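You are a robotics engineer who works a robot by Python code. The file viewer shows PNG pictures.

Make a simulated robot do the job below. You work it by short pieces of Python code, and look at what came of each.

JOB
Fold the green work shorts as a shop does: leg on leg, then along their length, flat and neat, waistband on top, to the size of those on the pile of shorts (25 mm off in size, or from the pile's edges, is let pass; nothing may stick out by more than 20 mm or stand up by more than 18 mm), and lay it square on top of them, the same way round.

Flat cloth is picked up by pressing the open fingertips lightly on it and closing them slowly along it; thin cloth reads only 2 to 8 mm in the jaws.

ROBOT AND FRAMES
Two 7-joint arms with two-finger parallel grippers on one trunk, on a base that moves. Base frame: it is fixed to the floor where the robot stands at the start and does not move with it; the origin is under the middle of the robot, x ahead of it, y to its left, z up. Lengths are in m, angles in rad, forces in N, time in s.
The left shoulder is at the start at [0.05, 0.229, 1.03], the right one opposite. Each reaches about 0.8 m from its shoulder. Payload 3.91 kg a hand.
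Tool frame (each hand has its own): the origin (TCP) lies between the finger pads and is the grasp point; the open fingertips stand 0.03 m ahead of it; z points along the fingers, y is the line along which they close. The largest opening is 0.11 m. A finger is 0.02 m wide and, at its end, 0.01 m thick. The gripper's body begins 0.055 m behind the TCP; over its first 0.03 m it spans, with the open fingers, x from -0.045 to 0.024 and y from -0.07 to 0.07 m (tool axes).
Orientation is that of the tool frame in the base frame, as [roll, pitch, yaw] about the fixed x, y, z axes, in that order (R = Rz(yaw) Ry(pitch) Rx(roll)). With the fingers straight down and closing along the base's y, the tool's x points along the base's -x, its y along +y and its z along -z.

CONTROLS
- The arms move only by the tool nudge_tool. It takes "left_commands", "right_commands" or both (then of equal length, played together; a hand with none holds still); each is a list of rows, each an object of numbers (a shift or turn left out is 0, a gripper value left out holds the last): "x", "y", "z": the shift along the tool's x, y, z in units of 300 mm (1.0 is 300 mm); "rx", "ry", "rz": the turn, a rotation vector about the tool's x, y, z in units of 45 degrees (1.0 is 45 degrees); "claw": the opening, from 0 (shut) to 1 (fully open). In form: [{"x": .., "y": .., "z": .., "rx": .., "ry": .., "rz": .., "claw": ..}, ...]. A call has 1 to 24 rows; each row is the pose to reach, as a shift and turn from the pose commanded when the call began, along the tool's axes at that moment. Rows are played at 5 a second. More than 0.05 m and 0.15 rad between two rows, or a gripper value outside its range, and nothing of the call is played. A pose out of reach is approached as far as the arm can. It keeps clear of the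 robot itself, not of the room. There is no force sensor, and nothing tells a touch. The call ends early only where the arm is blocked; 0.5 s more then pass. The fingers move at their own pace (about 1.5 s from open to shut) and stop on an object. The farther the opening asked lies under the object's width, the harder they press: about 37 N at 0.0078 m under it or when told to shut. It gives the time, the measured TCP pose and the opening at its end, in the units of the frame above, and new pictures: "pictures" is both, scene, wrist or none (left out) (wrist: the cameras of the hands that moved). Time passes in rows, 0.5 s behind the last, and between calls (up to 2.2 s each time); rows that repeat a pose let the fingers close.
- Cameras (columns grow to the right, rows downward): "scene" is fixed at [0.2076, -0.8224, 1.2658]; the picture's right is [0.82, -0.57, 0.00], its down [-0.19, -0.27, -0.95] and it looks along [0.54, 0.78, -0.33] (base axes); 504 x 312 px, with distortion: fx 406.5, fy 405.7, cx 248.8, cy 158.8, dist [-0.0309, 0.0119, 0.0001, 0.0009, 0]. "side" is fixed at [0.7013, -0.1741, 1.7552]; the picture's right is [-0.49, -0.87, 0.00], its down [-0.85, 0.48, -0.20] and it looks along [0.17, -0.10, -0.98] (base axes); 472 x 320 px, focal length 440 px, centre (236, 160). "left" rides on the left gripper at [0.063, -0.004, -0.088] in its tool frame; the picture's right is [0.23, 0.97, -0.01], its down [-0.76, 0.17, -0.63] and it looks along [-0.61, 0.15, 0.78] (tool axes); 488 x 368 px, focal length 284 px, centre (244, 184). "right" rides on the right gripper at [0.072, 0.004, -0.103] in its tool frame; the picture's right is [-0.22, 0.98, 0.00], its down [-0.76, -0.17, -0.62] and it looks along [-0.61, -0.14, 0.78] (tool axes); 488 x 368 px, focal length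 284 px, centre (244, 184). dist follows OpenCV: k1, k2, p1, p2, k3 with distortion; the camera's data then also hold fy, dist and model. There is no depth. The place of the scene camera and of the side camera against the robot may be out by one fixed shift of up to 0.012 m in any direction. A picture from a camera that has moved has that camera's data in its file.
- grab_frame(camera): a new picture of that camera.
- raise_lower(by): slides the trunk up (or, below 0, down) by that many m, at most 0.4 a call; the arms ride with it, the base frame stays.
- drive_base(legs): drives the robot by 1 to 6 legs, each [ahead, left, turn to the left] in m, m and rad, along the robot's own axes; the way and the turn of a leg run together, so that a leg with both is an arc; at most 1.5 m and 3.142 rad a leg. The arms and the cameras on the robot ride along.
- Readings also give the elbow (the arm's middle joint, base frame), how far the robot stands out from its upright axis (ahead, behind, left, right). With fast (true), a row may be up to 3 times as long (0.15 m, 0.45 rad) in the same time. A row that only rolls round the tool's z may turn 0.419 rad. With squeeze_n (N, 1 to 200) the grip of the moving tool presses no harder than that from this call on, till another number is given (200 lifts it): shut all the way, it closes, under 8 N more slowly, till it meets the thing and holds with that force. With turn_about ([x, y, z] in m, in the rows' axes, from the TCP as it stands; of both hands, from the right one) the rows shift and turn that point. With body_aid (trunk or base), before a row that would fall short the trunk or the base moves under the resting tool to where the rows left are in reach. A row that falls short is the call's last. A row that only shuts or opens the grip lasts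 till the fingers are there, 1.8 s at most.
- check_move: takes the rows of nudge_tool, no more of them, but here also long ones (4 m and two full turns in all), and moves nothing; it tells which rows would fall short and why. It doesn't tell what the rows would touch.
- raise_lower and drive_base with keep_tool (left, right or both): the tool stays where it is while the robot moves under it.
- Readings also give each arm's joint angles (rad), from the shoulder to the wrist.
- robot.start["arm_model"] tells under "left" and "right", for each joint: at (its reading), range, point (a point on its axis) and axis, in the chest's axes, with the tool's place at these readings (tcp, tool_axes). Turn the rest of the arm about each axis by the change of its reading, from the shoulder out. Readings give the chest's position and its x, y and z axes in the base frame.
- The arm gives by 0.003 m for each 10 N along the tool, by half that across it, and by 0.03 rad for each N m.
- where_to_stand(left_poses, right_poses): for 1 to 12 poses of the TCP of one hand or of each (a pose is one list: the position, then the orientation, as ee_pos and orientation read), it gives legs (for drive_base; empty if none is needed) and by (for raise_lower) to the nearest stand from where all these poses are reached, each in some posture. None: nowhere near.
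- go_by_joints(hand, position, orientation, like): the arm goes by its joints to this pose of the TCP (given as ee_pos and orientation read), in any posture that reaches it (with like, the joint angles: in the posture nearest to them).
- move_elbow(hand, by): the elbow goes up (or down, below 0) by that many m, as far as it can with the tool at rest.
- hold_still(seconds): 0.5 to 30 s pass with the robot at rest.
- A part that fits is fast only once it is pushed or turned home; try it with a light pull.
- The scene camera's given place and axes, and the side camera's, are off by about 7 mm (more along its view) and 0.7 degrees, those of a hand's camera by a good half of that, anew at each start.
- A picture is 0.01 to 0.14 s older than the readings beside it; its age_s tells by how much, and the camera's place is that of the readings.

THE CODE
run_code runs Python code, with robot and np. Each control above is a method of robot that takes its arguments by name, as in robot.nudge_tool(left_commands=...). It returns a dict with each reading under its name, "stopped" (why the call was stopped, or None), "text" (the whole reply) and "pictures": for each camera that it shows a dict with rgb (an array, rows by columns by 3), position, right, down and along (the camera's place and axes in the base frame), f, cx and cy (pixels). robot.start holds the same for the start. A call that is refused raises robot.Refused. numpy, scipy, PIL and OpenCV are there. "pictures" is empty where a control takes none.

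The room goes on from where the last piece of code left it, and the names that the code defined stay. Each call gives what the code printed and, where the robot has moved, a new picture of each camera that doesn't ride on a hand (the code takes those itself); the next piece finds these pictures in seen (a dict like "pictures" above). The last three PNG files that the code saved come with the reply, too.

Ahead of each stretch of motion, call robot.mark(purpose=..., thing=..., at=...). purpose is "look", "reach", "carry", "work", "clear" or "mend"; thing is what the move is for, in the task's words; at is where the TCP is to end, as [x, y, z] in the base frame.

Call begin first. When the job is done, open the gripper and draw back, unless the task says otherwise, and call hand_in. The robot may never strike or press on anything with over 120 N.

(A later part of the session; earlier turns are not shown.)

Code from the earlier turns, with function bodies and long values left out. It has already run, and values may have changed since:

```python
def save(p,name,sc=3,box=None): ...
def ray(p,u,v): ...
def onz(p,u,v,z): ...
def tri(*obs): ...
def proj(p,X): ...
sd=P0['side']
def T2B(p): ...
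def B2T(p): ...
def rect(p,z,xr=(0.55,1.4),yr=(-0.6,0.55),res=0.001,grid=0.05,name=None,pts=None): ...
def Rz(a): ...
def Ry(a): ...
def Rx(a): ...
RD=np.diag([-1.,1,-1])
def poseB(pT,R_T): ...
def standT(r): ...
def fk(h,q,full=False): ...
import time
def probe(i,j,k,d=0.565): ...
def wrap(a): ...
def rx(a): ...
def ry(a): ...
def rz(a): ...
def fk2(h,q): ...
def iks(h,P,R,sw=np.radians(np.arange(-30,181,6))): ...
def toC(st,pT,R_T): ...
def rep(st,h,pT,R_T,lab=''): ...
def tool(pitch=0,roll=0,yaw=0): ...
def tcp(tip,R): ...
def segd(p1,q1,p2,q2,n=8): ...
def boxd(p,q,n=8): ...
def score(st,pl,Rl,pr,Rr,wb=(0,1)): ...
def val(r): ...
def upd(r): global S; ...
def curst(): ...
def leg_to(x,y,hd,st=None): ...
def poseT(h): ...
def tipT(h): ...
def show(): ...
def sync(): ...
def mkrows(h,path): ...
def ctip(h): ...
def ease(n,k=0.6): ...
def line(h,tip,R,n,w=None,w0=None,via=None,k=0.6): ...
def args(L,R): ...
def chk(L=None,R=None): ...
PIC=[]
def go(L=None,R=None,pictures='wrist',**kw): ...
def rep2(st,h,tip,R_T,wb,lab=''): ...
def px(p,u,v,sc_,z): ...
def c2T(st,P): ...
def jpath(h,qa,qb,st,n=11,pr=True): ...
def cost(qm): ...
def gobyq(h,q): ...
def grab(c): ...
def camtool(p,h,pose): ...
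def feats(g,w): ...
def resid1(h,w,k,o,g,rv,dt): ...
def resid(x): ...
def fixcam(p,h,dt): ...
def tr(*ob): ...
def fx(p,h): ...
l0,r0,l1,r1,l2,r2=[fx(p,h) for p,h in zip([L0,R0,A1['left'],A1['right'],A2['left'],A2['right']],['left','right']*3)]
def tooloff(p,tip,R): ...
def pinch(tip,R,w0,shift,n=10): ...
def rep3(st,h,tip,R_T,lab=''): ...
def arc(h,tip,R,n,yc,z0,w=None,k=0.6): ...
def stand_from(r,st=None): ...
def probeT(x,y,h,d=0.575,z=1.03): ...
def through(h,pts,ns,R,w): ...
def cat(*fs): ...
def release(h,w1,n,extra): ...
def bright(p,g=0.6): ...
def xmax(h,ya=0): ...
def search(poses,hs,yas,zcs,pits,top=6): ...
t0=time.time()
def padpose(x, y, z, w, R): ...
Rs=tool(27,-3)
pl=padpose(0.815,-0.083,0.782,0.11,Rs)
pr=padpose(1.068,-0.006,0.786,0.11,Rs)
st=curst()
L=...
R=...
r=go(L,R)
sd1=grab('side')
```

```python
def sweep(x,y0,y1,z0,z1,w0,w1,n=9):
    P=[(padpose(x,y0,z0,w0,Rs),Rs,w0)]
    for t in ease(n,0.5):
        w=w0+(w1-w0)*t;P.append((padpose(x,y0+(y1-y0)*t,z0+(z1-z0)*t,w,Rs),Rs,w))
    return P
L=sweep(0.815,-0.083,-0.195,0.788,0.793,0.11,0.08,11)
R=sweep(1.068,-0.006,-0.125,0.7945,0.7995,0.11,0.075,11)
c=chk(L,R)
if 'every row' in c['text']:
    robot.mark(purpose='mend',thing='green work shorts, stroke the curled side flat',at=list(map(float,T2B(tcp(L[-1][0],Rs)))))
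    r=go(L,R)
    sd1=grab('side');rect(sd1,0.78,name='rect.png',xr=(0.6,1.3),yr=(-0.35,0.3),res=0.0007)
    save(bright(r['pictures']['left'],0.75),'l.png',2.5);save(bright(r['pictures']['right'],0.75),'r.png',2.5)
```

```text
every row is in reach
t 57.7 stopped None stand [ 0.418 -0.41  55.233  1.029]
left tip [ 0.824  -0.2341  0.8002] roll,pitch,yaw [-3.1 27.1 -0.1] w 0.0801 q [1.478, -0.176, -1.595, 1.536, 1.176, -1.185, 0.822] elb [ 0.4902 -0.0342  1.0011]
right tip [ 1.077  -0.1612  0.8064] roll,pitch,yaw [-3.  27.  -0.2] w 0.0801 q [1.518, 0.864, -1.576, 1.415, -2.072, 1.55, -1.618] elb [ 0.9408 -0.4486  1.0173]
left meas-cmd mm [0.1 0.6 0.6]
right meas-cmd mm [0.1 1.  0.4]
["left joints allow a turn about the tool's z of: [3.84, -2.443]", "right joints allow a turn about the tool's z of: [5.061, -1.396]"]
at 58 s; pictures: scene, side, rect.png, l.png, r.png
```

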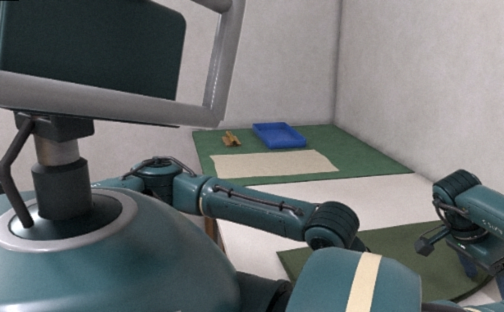

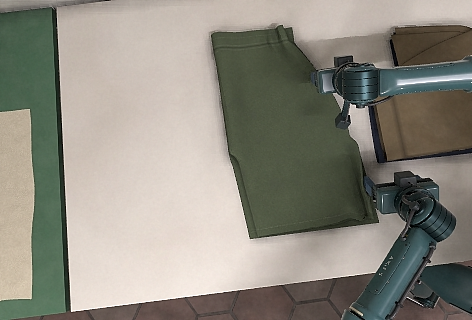

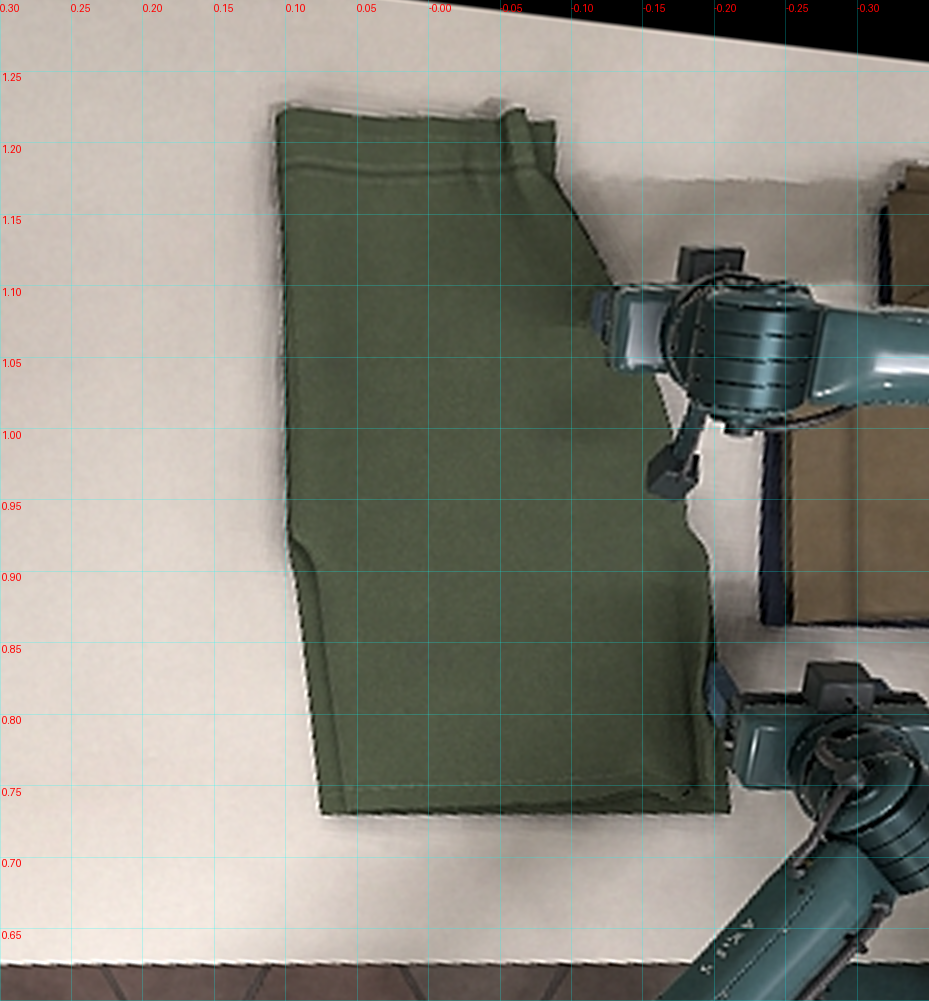

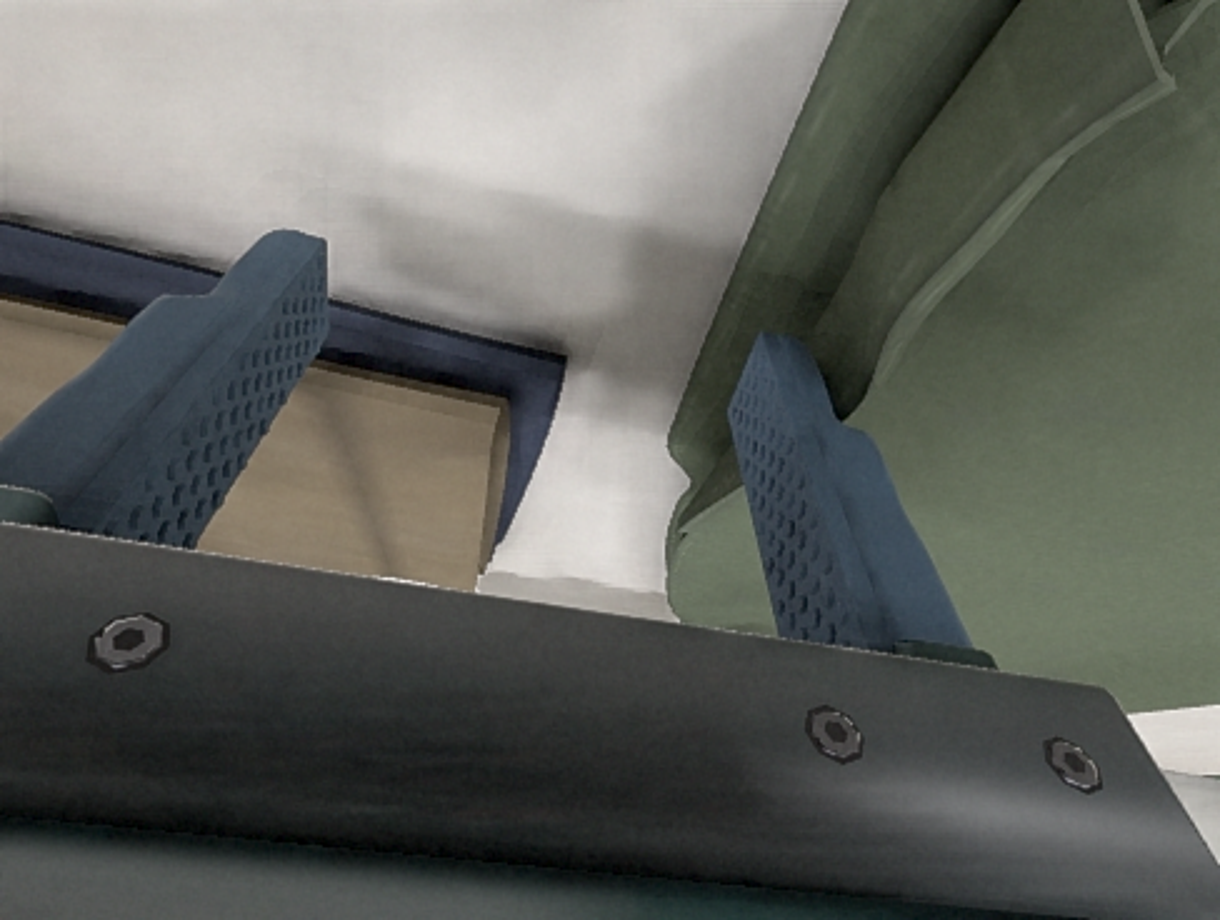

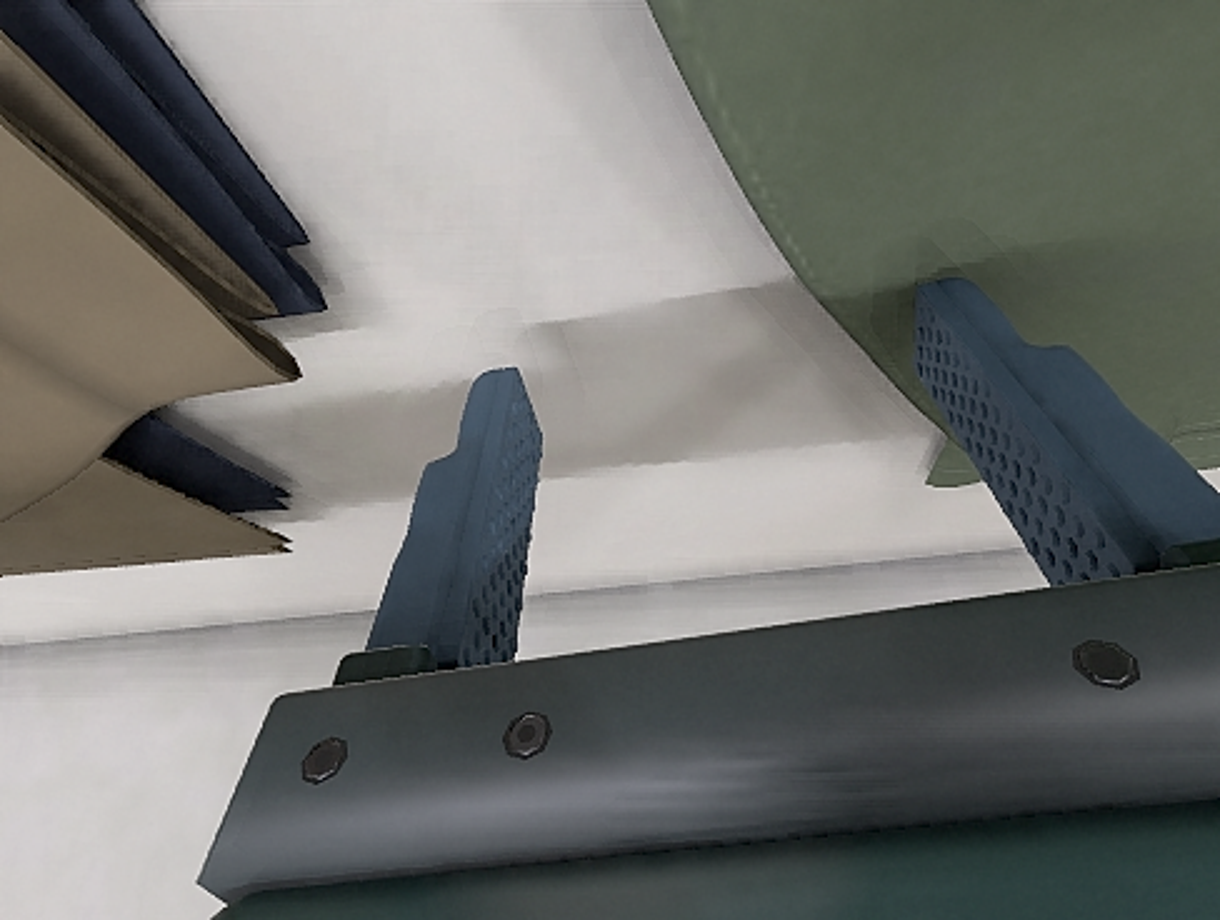

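```python
Rp=tool(12,0)
L=cat(lambda:('left',line('left',ctip('left')+[0,-0.006,0.045],Rs,3,w=0.08,k=0.3)),lambda:('left',line('left',[0.752,-0.175,0.842],Rp,5,w=0.11,w0=0.08,via=[0.80,-0.22,0.865])))
R=line('right',[1.06,-0.27,0.98],tool(15,0),8,w=0.08,via=[1.077,-0.17,0.93])
c=chk(L,R)
if 'every row' in c['text']:
    robot.mark(purpose='mend',thing='green work shorts, flatten the hem corner',at=list(map(float,T2B(tcp([0.75,-0.19,0.79],Rp)))))
    r=go(L,R);B1=r['pictures']
    sd1=grab('side');rect(sd1,0.78,name='rect.png',xr=(0.6,1.3),yr=(-0.35,0.3),res=0.0007)
    save(bright(r['pictures']['left'],0.75),'l.png',2.5);save(bright(r['pictures']['right'],0.75),'r.png',2.5)
```

```text
every row is in reach
t 59.8 stopped None stand [ 0.418 -0.41  55.233  1.028]
left tip [ 0.7511 -0.1748  0.8419] roll,pitch,yaw [ 0.1 12.2  0.2] w 0.1099 q [1.593, -0.035, -1.503, 1.611, 1.461, -1.473, 0.688] elb [ 0.4596 -0.0025  1.0368]
right tip [ 1.0605 -0.269   0.9812] roll,pitch,yaw [ 0.3 14.9  0.1] w 0.0798 q [1.813, 1.131, -1.365, 1.543, -1.745, 1.936, -1.838] elb [ 0.9404 -0.5365  1.068 ]
left meas-cmd mm [-0.9  0.2 -0.1]
right meas-cmd mm [0.5 1.  1.2]
["left joints allow a turn about the tool's z of: [3.665, -2.269]", "right joints allow a turn about the tool's z of: [4.712, -1.047]"]
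at 60 s; pictures: scene, side, rect.png, l.png, r.png
```

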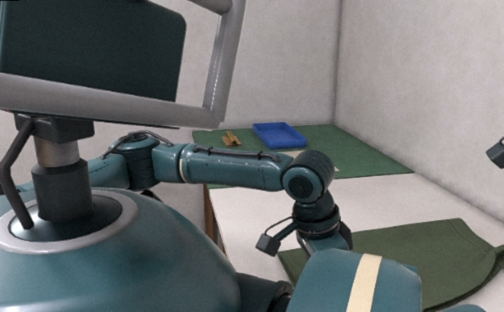

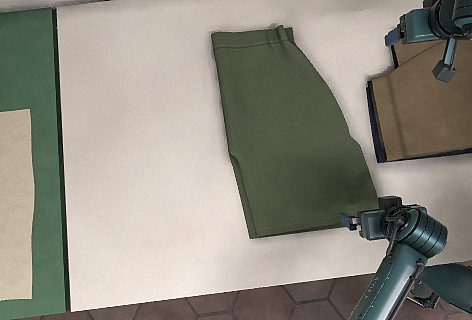

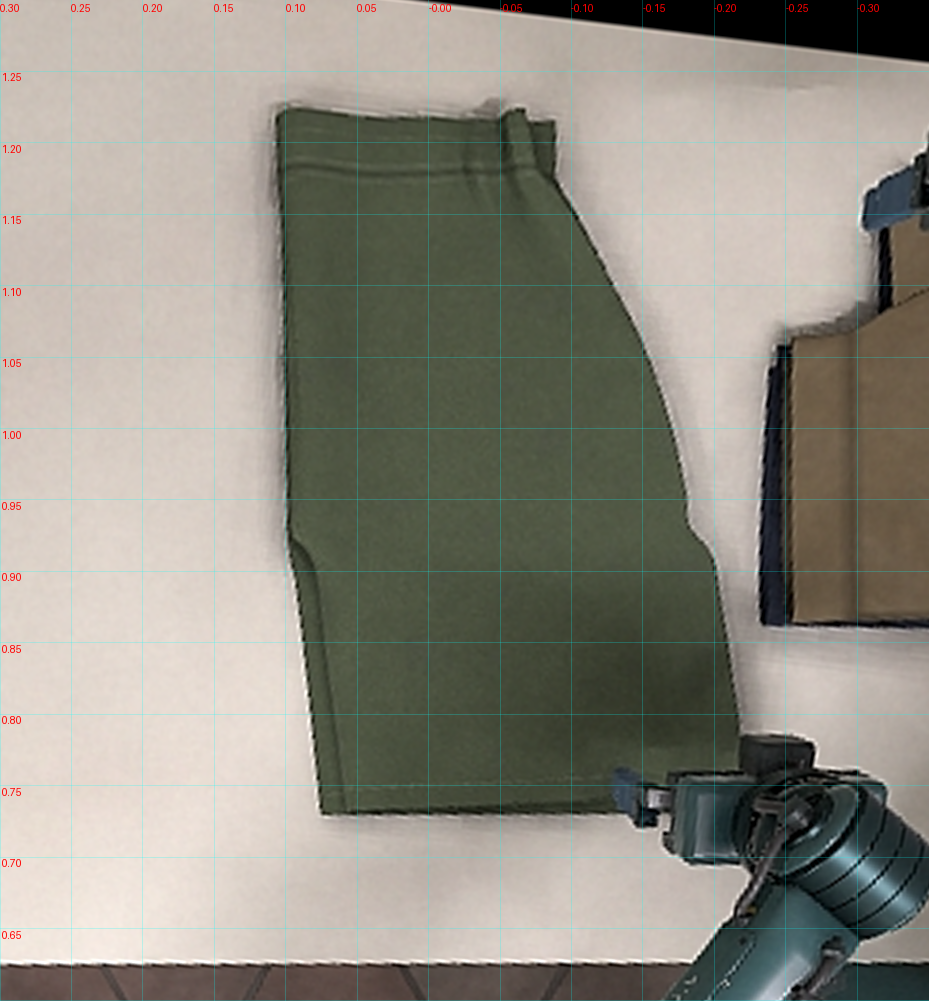

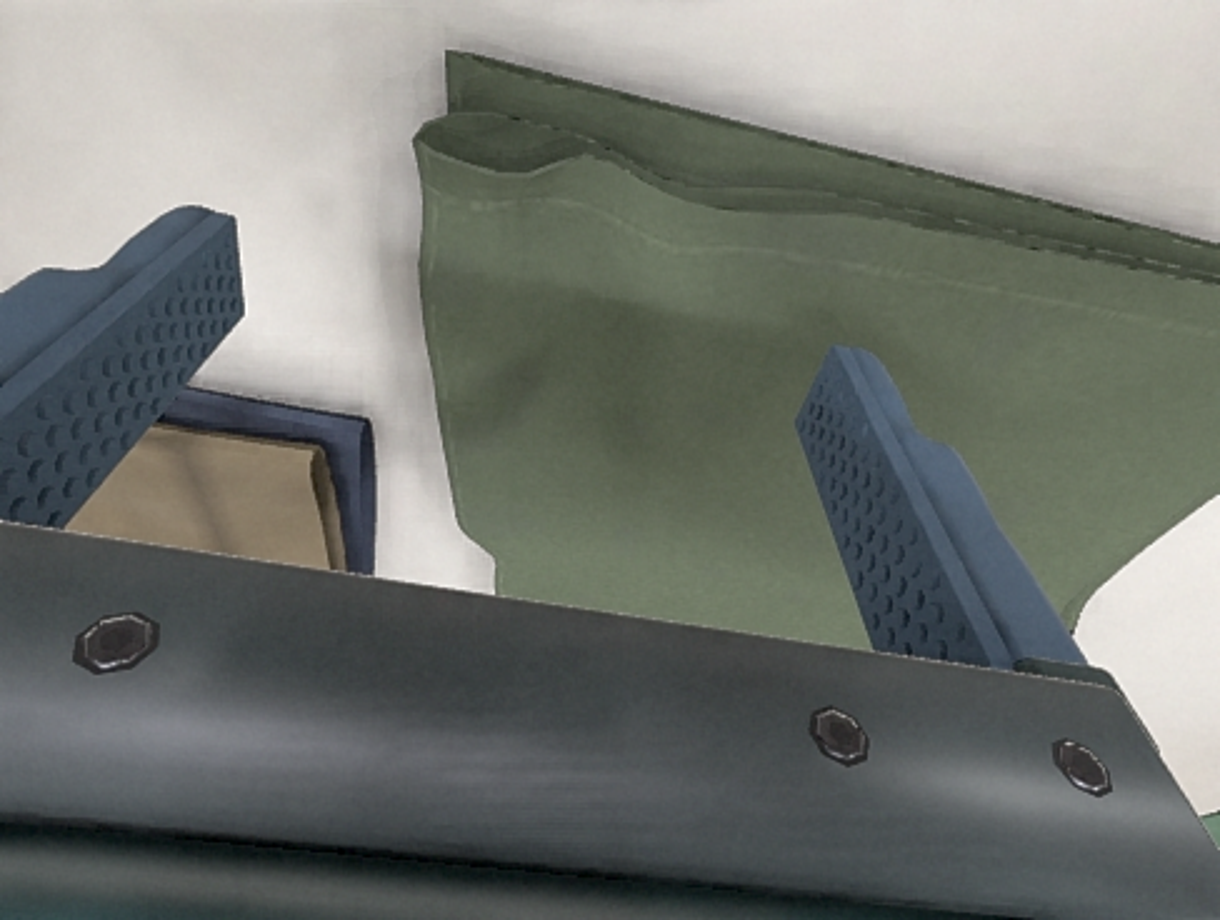

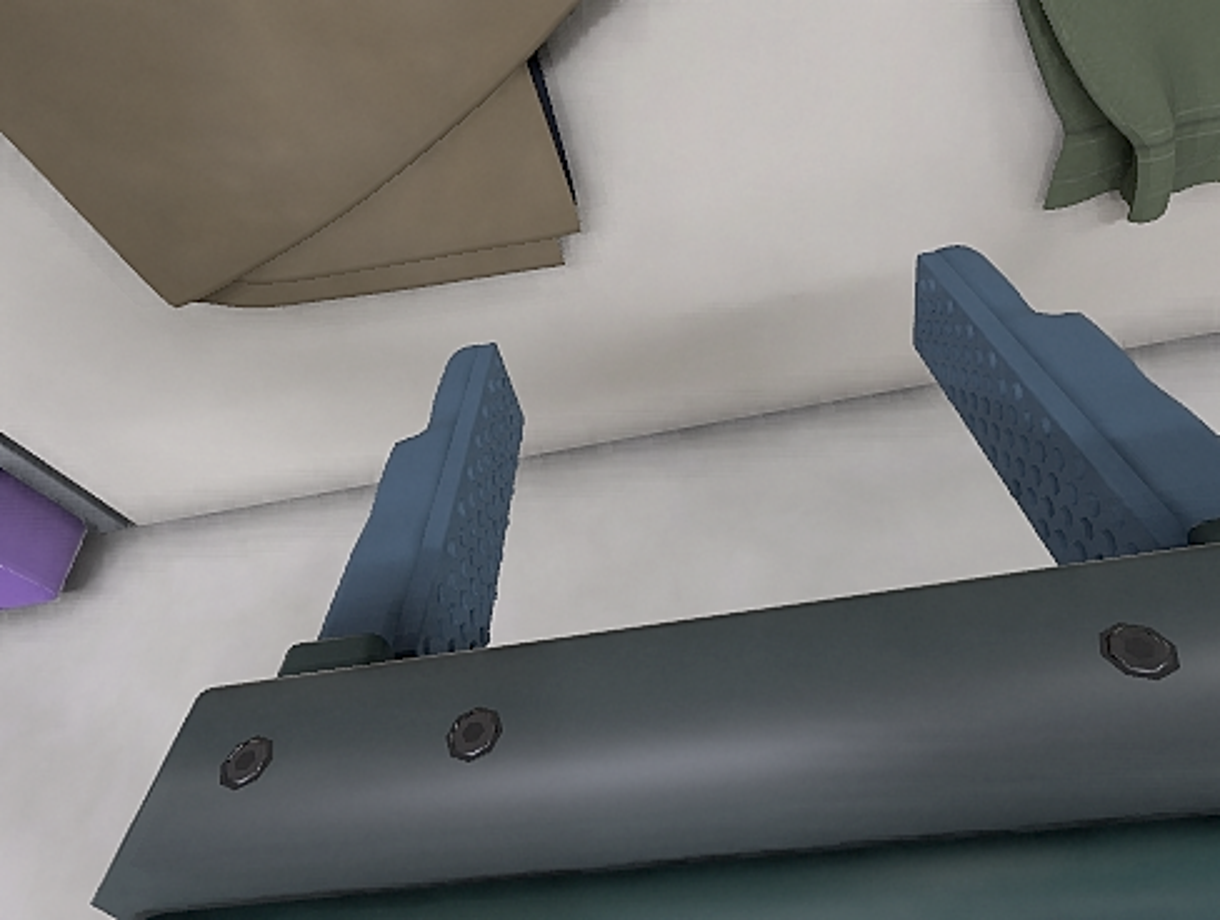

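```python
b1l,b1r=fx(B1['left'],'left'),fx(B1['right'],'right')
b0l,b0r=fx(PIC[-2]['left'],'left'),fx(PIC[-2]['right'],'right')
print('brown hem top',tr((b1r,579,231,2.5),(b0r,291,540,2.5)),tr((b1r,579,231,2.5),(sd,1173,106,3)))
print('brown hem low',tr((b1r,563,265,2.5),(b0r,292,550,2.5)),tr((b1r,563,265,2.5),(sd,1187,82,3)))
print('brown waist far',tr((b0r,301,376,2.5),(sd,1113,238,3)))
print('brown waist near',tr((b1l,313,447,2.5),(b0l,503,405,2.5)),tr((b1l,313,447,2.5),(sd,1161,484,3)),tr((b1l,313,447,2.5),(r0,380,484,2)))
print('blue waist near',tr((b1l,365,417,2.5),(b0l,566,357,2.5)),tr((b1l,365,417,2.5),(sd,1135,488,3)))
for z in (0.80,0.81,0.82): print(z,'far right',px(b1r,178,305,2.5,z),px(b1r,0,132,2.5,z),'near right',px(r0,113,463,2,z),'blue',px(r0,132,444,2,z-0.02))
print('green waist bottom corner',tr((b1r,1044,208,2.5),(b0r,927,484,2.5)),tr((b1r,1044,208,2.5),(sd1,293,27,1)))
print('curl',tr((b1r,1128,218,2.5),(sd1,282.5,25,1)))
rect(b1r,0.81,xr=(1.0,1.3),yr=(-0.6,0.0),res=0.0005,name='rect.png')
save(bright(b1r),'r.png',8,(390,0,488,110))
save(bright(grab('scene')),'s.png',8,(400,200,504,312))
```

```text
brown hem top (array([ 1.15  , -0.3122,  0.8053]), [0.0005, 0.0005]) (array([ 1.1587, -0.3148,  0.7935]), [0.0009, 0.0009])
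brown hem low (array([ 1.169 , -0.325 ,  0.8018]), [0.0005, 0.0005]) (array([ 1.1761, -0.3281,  0.7945]), [0.0021, 0.0021])
brown waist far (array([ 1.0509, -0.2425,  0.81  ]), [0.0001, 0.0001])
brown waist near (array([ 0.8588, -0.2402,  0.7993]), [0.0001, 0.0001]) (array([ 0.8609, -0.2439,  0.7987]), [0.0033, 0.0033]) (array([ 0.8896, -0.249 ,  0.7781]), [0.0015, 0.0015])
blue waist near (array([ 0.8606, -0.2279,  0.7809]), [0.0, 0.0]) (array([ 0.8628, -0.2312,  0.7801]), [0.0029, 0.0029])
0.8 far right [ 1.1433 -0.5158  0.8   ] [ 1.0506 -0.5218  0.8   ] near right [ 0.8762 -0.52    0.8   ] blue [ 0.8671 -0.5087  0.78  ]
0.81 far right [ 1.1367 -0.5073  0.81  ] [ 1.0472 -0.5131  0.81  ] near right [ 0.8636 -0.5121  0.81  ] blue [ 0.8553 -0.5015  0.79  ]
0.82 far right [ 1.1302 -0.4987  0.82  ] [ 1.0439 -0.5043  0.82  ] near right [ 0.851  -0.5043  0.82  ] blue [ 0.8435 -0.4943  0.8   ]
green waist bottom corner (array([ 1.2046, -0.0915,  0.7922]), [0.0002, 0.0002]) (array([ 1.2089, -0.0897,  0.7887]), [0.0012, 0.0012])
curl (array([ 1.2061, -0.0619,  0.8106]), [0.0007, 0.0007])
at 60 s; pictures: rect.png, r.png, s.png
```

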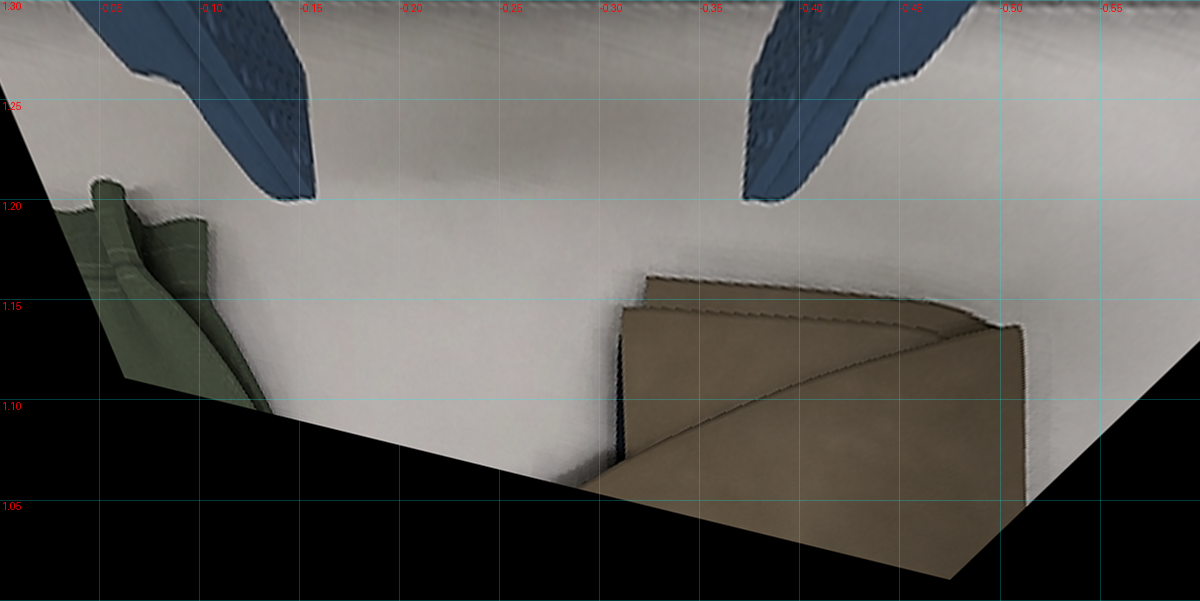

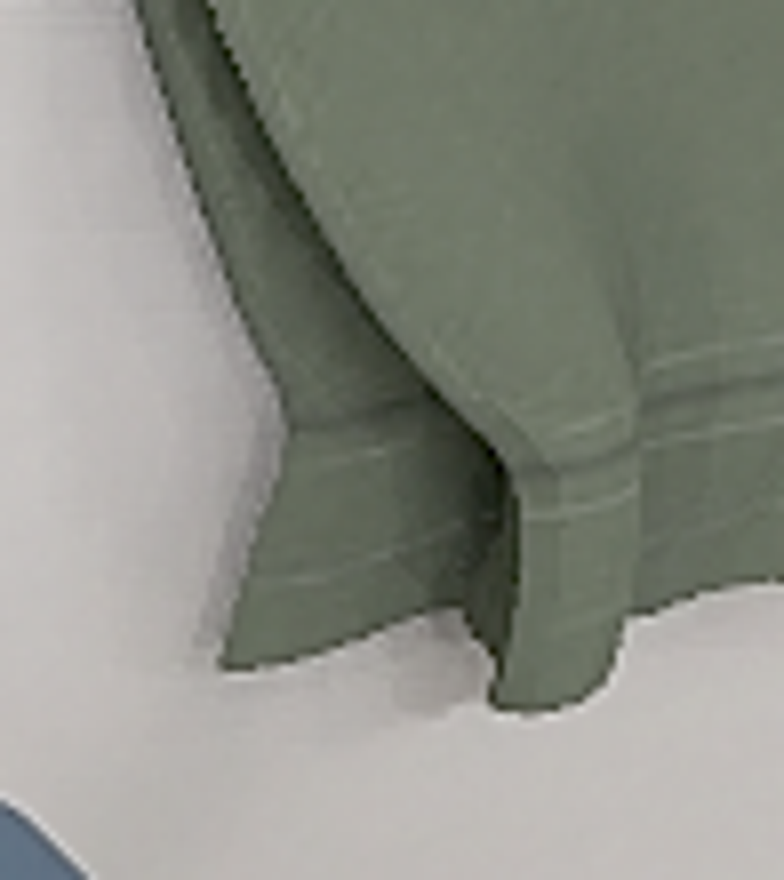

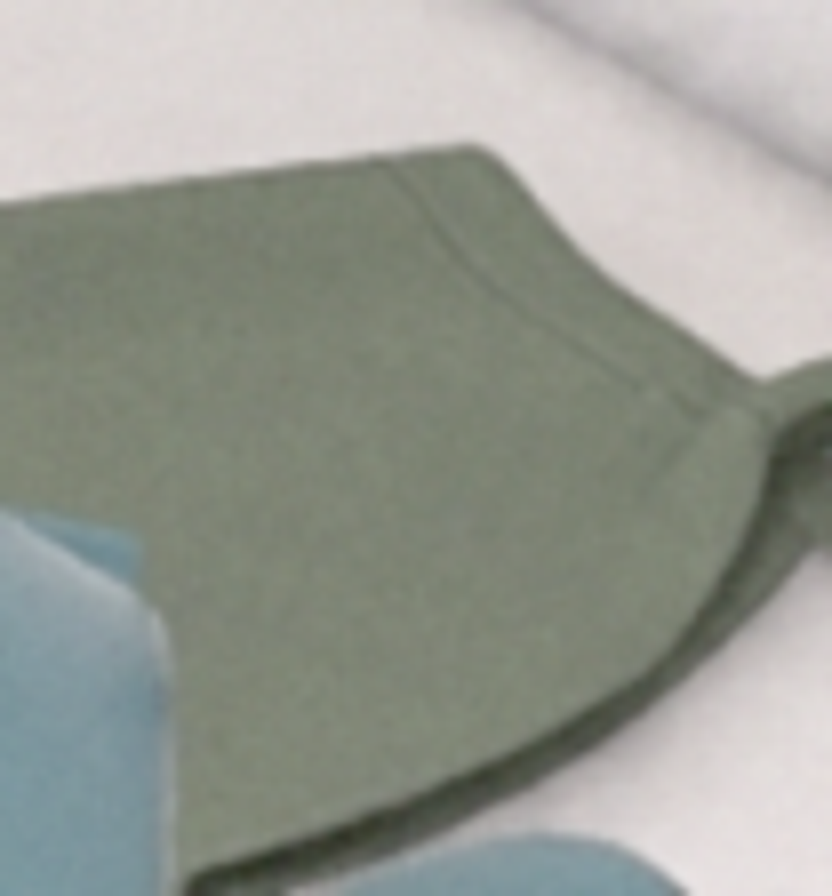

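```python
scn=grab('scene')
print('waist centre top',tr((sd1,212,32,1),(scn,460,218.3,1)))
print('crotch top',tr((sd1,229,154,1),(scn,300+320/6,200+195/6,1)))
print('ref hem inner bottom',tr((sd1,249.5,238.5,1),(scn,278,252,1)))
Rq=Rx(-30)@Rz(-90)@RD;print(Rq)
for st in [(0.435,-0.05,30,1.03),(0.44,-0.08,25,1.03),(0.445,-0.1,22,1.03)]:
    print(st)
    rep3(st,'left',[0.9415,0.066,0.79],Rq);rep3(st,'right',[0.9415,-0.15,0.79],Rq)
    print(score(st,tcp([0.9415,0.066,0.79],Rq),Rq,tcp([0.9415,-0.15,0.79],Rq),Rq))
    rep3(st,'right',[1.19,-0.06,0.80],tool(15,0),'corner');rep3(st,'right',[1.19,0.09,0.80],tool(25,0),'centre')
    rep3(st,'left',[0.897,0.0,1.1],tool(33,20),'hang');rep3(st,'right',[1.112,0.0,1.1],tool(33,20),'hang')
```

```text
waist centre top (array([1.2231, 0.1017, 0.7895]), [0.0029, 0.0029])
crotch top (array([0.9251, 0.0961, 0.7891]), [0.0044, 0.0044])
ref hem inner bottom (array([0.7343, 0.0741, 0.7758]), [0.0043, 0.0043])
[[-0.     1.     0.   ]
 [ 0.866  0.    -0.5  ]
 [-0.5   -0.    -0.866]]
(0.435, -0.05, 30, 1.03)
 l d=0.580 sw 10..134 best 86 m0.27 q[ 1.5 -0.1 -1.6  0.8  2.  -1.3 -1.3]
 r d=0.397 sw 94..130 best 114 m0.33 q[ 1.9  0.8 -2.2  1.9 -1.5  1.7 -0.1]
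{'dl': np.float64(0.58), 'dr': np.float64(0.397), 'ml': np.float64(0.27), 'mr': np.float64(0.24), 'cl': np.float64(0.187), 'cb': np.float64(0.254)}
corner r d=0.565 sw -14..138 best 102 m0.65 q[ 1.7  0.7 -1.8  0.9 -1.6  1.3 -2.3]
centre r d=0.594 sw -29..146 best 90 m0.67 q[ 1.5  0.3 -1.6  0.6 -1.9  1.2 -2.2]
hang l d=0.535 sw 90..166 best 126 m0.08 q[ 2.3 -0.3 -1.5  1.1  1.7 -1.6  0.8]
hang r d=0.494 sw 34..130 best 98 m0.68 q[ 2.3  0.8 -1.9  1.4 -1.5  1.3 -1.9]
(0.44, -0.08, 25, 1.03)
 l d=0.556 sw -6..134 best 86 m0.50 q[ 1.5  0.1 -1.5  1.   2.  -1.3 -1.2]
 r d=0.428 sw 94..138 best 118 m0.37 q[ 1.9  0.6 -2.2  1.7 -1.4  1.6 -0.1]
{'dl': np.float64(0.556), 'dr': np.float64(0.428), 'ml': np.float64(0.5), 'mr': np.float64(0.34), 'cl': np.float64(0.187), 'cb': np.float64(0.277)}
corner r d=0.589 sw -29..142 best 102 m0.59 q[ 1.6  0.4 -1.8  0.7 -1.6  1.3 -2.4]
centre r d=0.627 NONE
hang l d=0.505 sw 86..186 best 122 m0.27 q[ 2.3 -0.1 -1.6  1.3  1.6 -1.6  0.9]
hang r d=0.518 sw -29..142 best 102 m0.71 q[ 2.2  0.6 -1.8  1.2 -1.5  1.3 -1.9]
(0.445, -0.1, 22, 1.03)
 l d=0.540 sw 2..134 best 90 m0.65 q[ 1.5  0.2 -1.6  1.1  2.  -1.3 -1.2]
 r d=0.447 sw 94..142 best 122 m0.36 q[ 1.9  0.4 -2.2  1.6 -1.3  1.6 -0.2]
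{'dl': np.float64(0.54), 'dr': np.float64(0.447), 'ml': np.float64(0.64), 'mr': np.float64(0.38), 'cl': np.float64(0.187), 'cb': np.float64(0.291)}
corner r d=0.603 sw -29..146 best 98 m0.51 q[ 1.6  0.2 -1.7  0.5 -1.6  1.3 -2.5]
centre r d=0.647 NONE
hang l d=0.485 sw 90..182 best 126 m0.39 q[ 2.4 -0.  -1.6  1.4  1.7 -1.6  0.9]
hang r d=0.533 sw -29..146 best 106 m0.74 q[ 2.2  0.4 -1.8  1.2 -1.5  1.3 -1.9]
at 60 s; pictures: none, as the robot has not moved
```

```python
robot.mark(purpose='reach',thing='green work shorts, waistband corner and cross-fold line',at=list(map(float,T2B([1.18,-0.06,0.83]))))
lg=leg_to(0.436,-0.05,27);print(lg)
r=upd(robot.drive_base(legs=[lg]));show();sync()
sd1=grab('side');rect(sd1,0.785,name='rect.png',xr=(0.6,1.3),yr=(-0.35,0.3),res=0.0007)
save(bright(grab('right'),0.75),'r.png',2.5)
```

```text
[0.25277404493493255, 0.26194627180447255, -0.4927604742008519]
t 62.7 stopped None stand [ 0.427 -0.051 27.353  1.028]
left tip [0.8331 0.0005 0.8422] roll,pitch,yaw [ -5.7  10.8 -28.3] w 0.1099 q [1.595, -0.038, -1.503, 1.606, 1.461, -1.473, 0.686] elb [0.6552 0.2893 1.0371]
right tip [ 1.0609 -0.2268  0.9802] roll,pitch,yaw [ -6.9  13.2 -28.7] w 0.0798 q [1.812, 1.131, -1.367, 1.546, -1.745, 1.936, -1.836] elb [ 0.8303 -0.4065  1.0677]
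at 63 s; pictures: scene, side, rect.png, r.png
```

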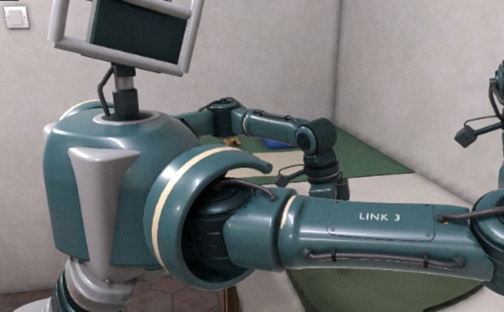

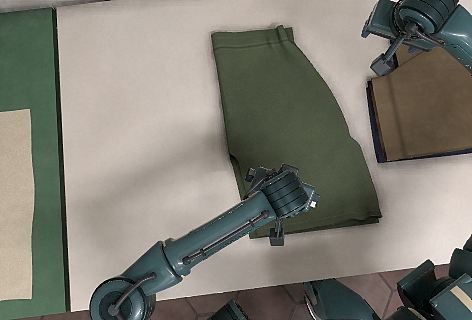

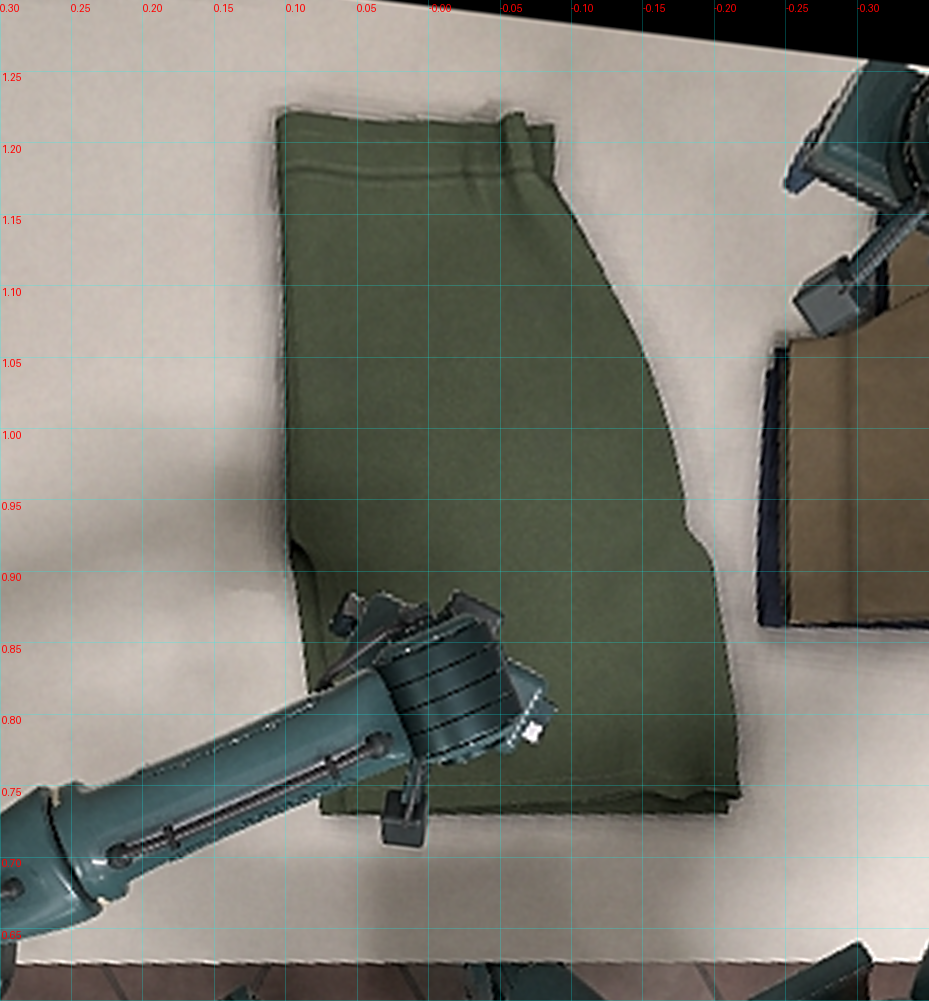

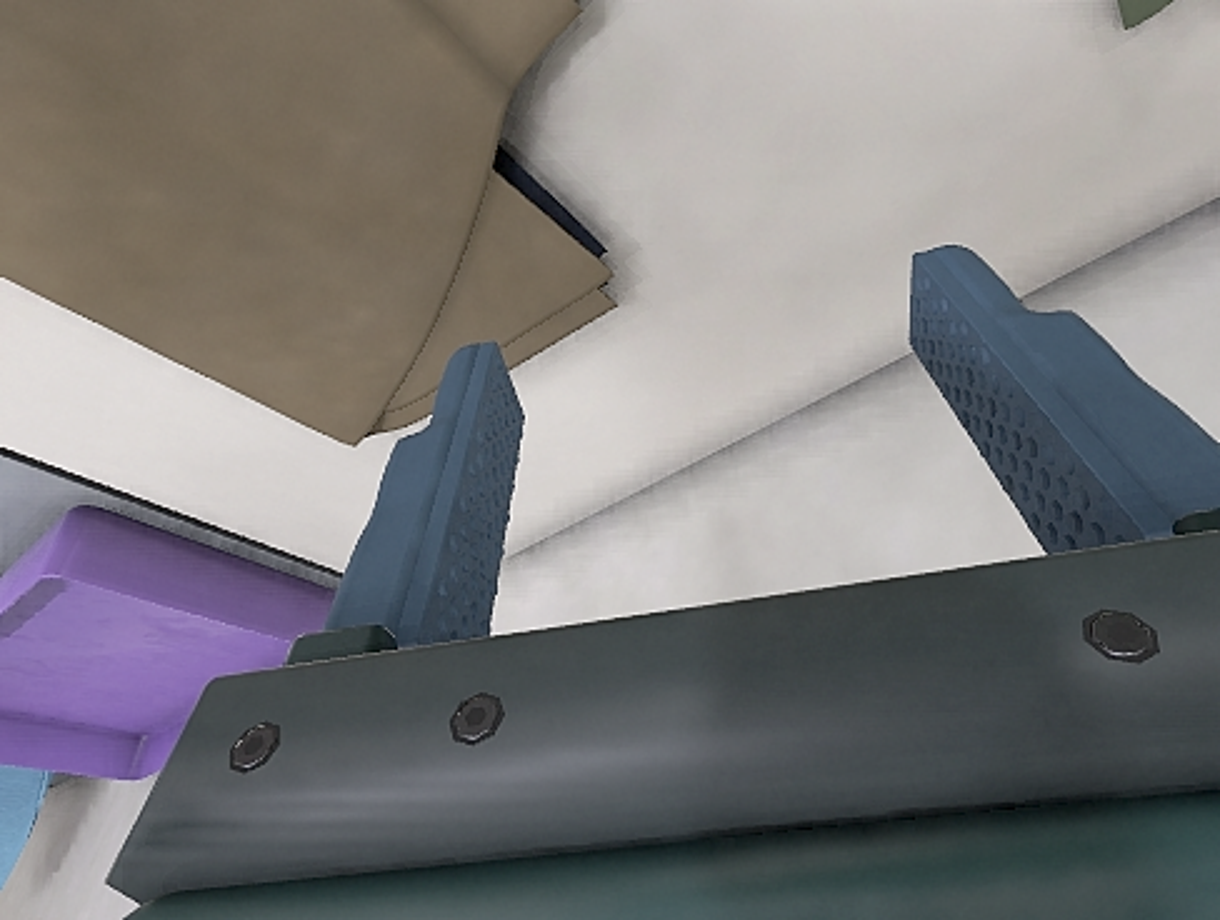

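```python
Ri=tool(18,-2)
robot.mark(purpose='mend',thing='green work shorts, flatten the waistband corner',at=list(map(float,T2B(tcp([1.194,-0.024,0.794],Ri)))))
R=cat(lambda:('right',line('right',[1.192,-0.022,0.838],Ri,9,w=0.004,w0=0.08,via=[1.15,-0.07,0.93])),lambda:('right',line('right',[1.194,-0.022,0.7945],Ri,5,w=0.004,k=0.9)))
L=line('left',[0.935,0.10,0.88],Rq,14,w=0.06,w0=0.11,via=[0.86,0.07,0.89])
c=chk(L,R)
if 'every row' in c['text']:
    r=go(L,R);C1=r['pictures']
    sd1=grab('side');rect(sd1,0.785,name='rect.png',xr=(0.6,1.3),yr=(-0.35,0.3),res=0.0007)
    save(bright(r['pictures']['left'],0.75),'l.png',2.5);save(bright(r['pictures']['right'],0.75),'r.png',4,(130,40,430,260))
```

```text
every row is in reach
t 66.0 stopped None stand [ 0.427 -0.051 27.353  1.028]
left tip [0.9339 0.1002 0.8804] roll,pitch,yaw [-30.  -0. -90.] w 0.0602 q [1.499, -0.016, -1.227, 0.869, 1.775, -1.58, -1.152] elb [0.6524 0.2966 1.0131]
right tip [ 1.194  -0.0217  0.7963] roll,pitch,yaw [-2.  18.1  0.3] w 0.0042 q [1.503, 0.422, -1.48, 0.656, -1.895, 1.344, -2.414] elb [ 0.8854 -0.1944  1.0099]
left meas-cmd mm [-1.1  0.2  0.4]
right meas-cmd mm [-0.   0.3  1.8]
["left joints allow a turn about the tool's z of: [1.745, -4.189]", "right joints allow a turn about the tool's z of: [5.411, -0.524]"]
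at 66 s; pictures: scene, side, rect.png, l.png, r.png
```

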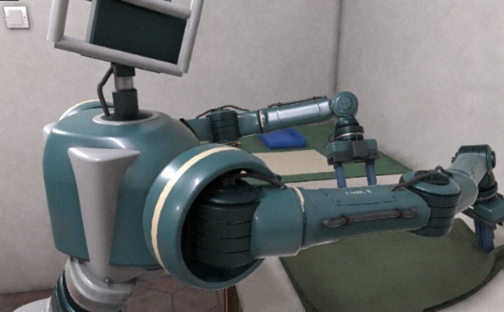

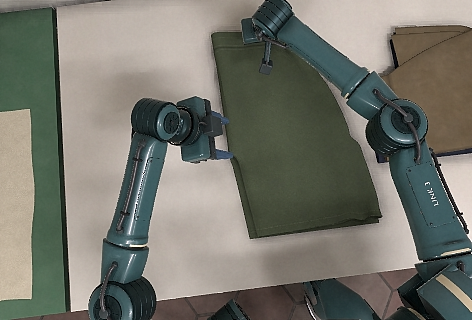

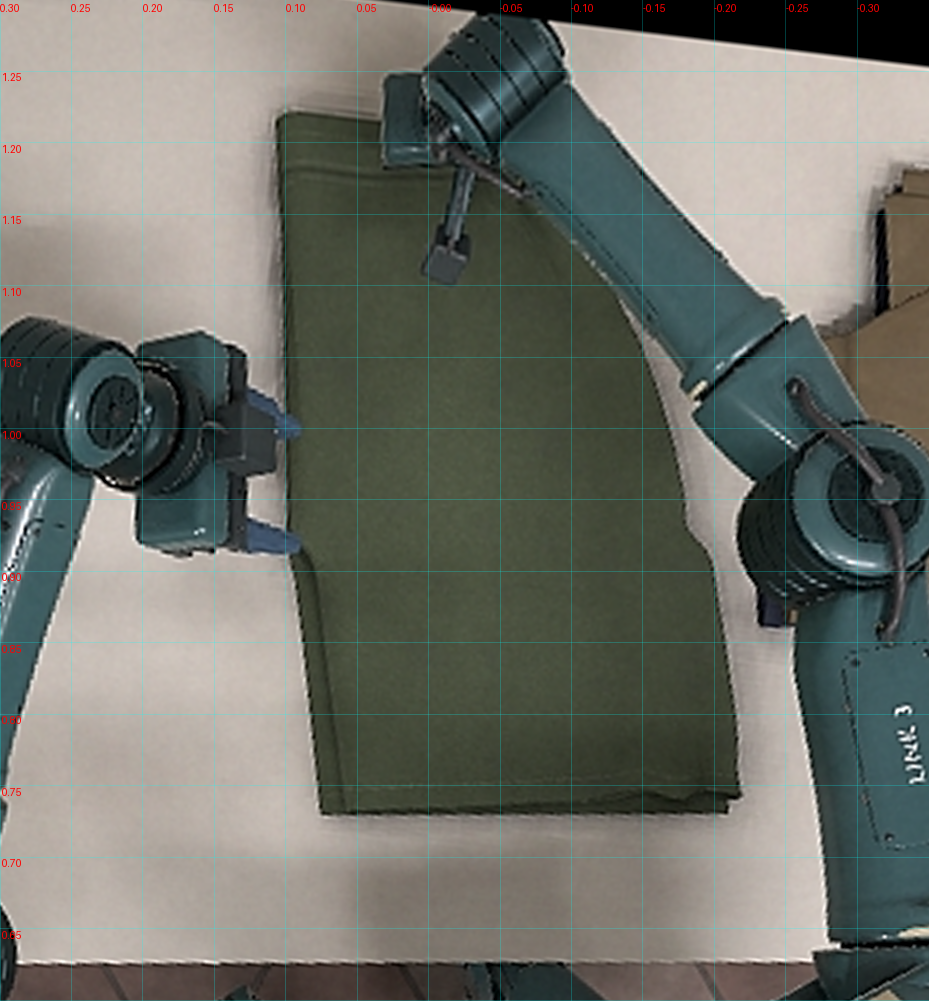

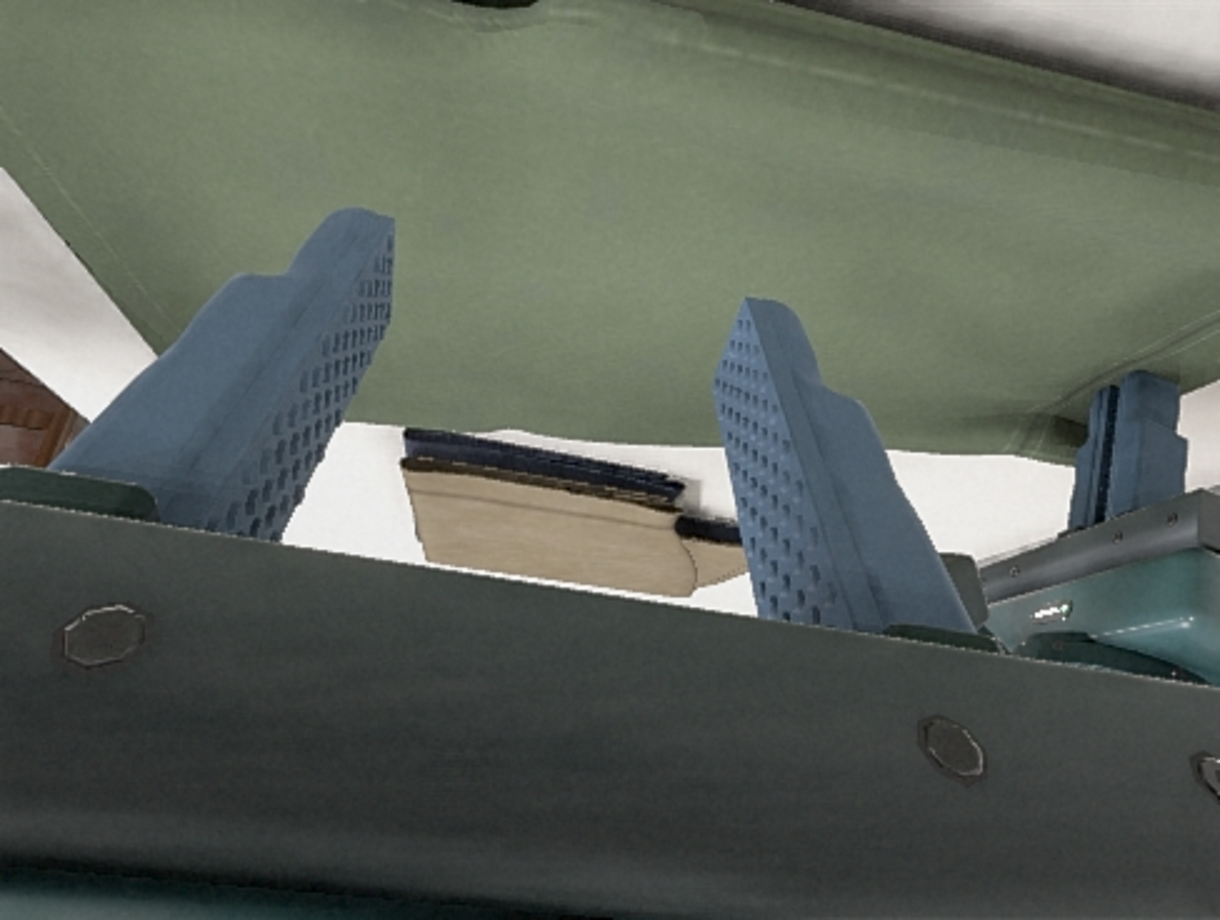

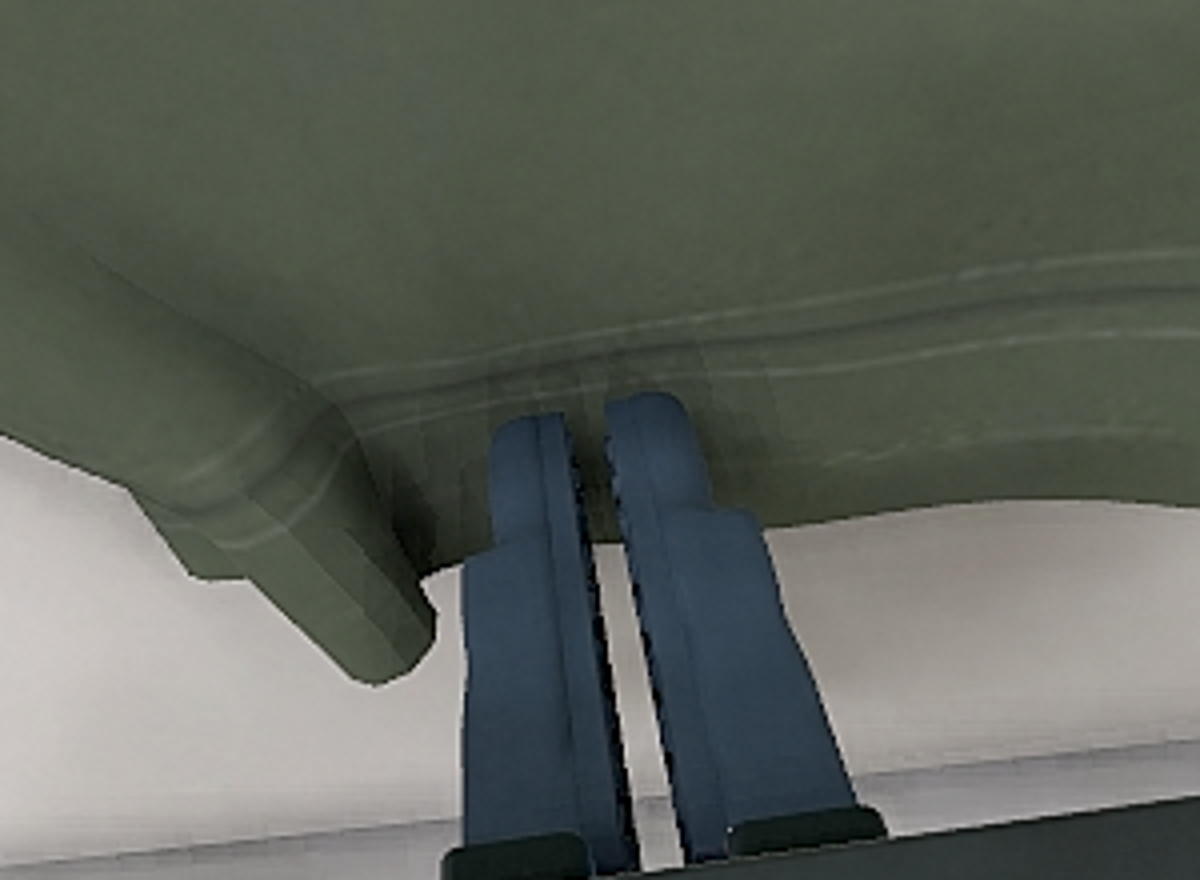

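```python
a=ctip('right');Ri2=tool(18,-2.5)
R=[]
for t in np.arange(1,9)/8:
    w=0.004+0.054*t;R.append((a+np.array([0,-(w-0.004)/2,(w-0.004)/2*np.sin(np.radians(2.5))]),Ri2,w))
R.append(R[-1])
r=go(None,R)
save(bright(r['pictures']['right'],0.75),'r.png',4,(100,40,430,260));save(bright(grab('left'),0.75),'l.png',6,(340,100,488,220))
```

```text
t 68.0 stopped None stand [ 0.427 -0.05  27.353  1.028]
left tip [0.934  0.1006 0.8803] roll,pitch,yaw [-30.    0.  -89.9] w 0.0602 q [1.499, -0.014, -1.229, 0.871, 1.775, -1.58, -1.15] elb [0.6518 0.2976 1.013 ]
right tip [ 1.1941 -0.0478  0.7967] roll,pitch,yaw [-2.2 18.2  0.2] w 0.0581 q [1.497, 0.517, -1.482, 0.763, -1.895, 1.351, -2.4] elb [ 0.8875 -0.223   1.0101]
left meas-cmd mm [-1.   0.6  0.3]
right meas-cmd mm [0.1 1.2 1. ]
["right joints allow a turn about the tool's z of: [5.411, -0.524]"]
at 68 s; pictures: scene, side, r.png, l.png
```

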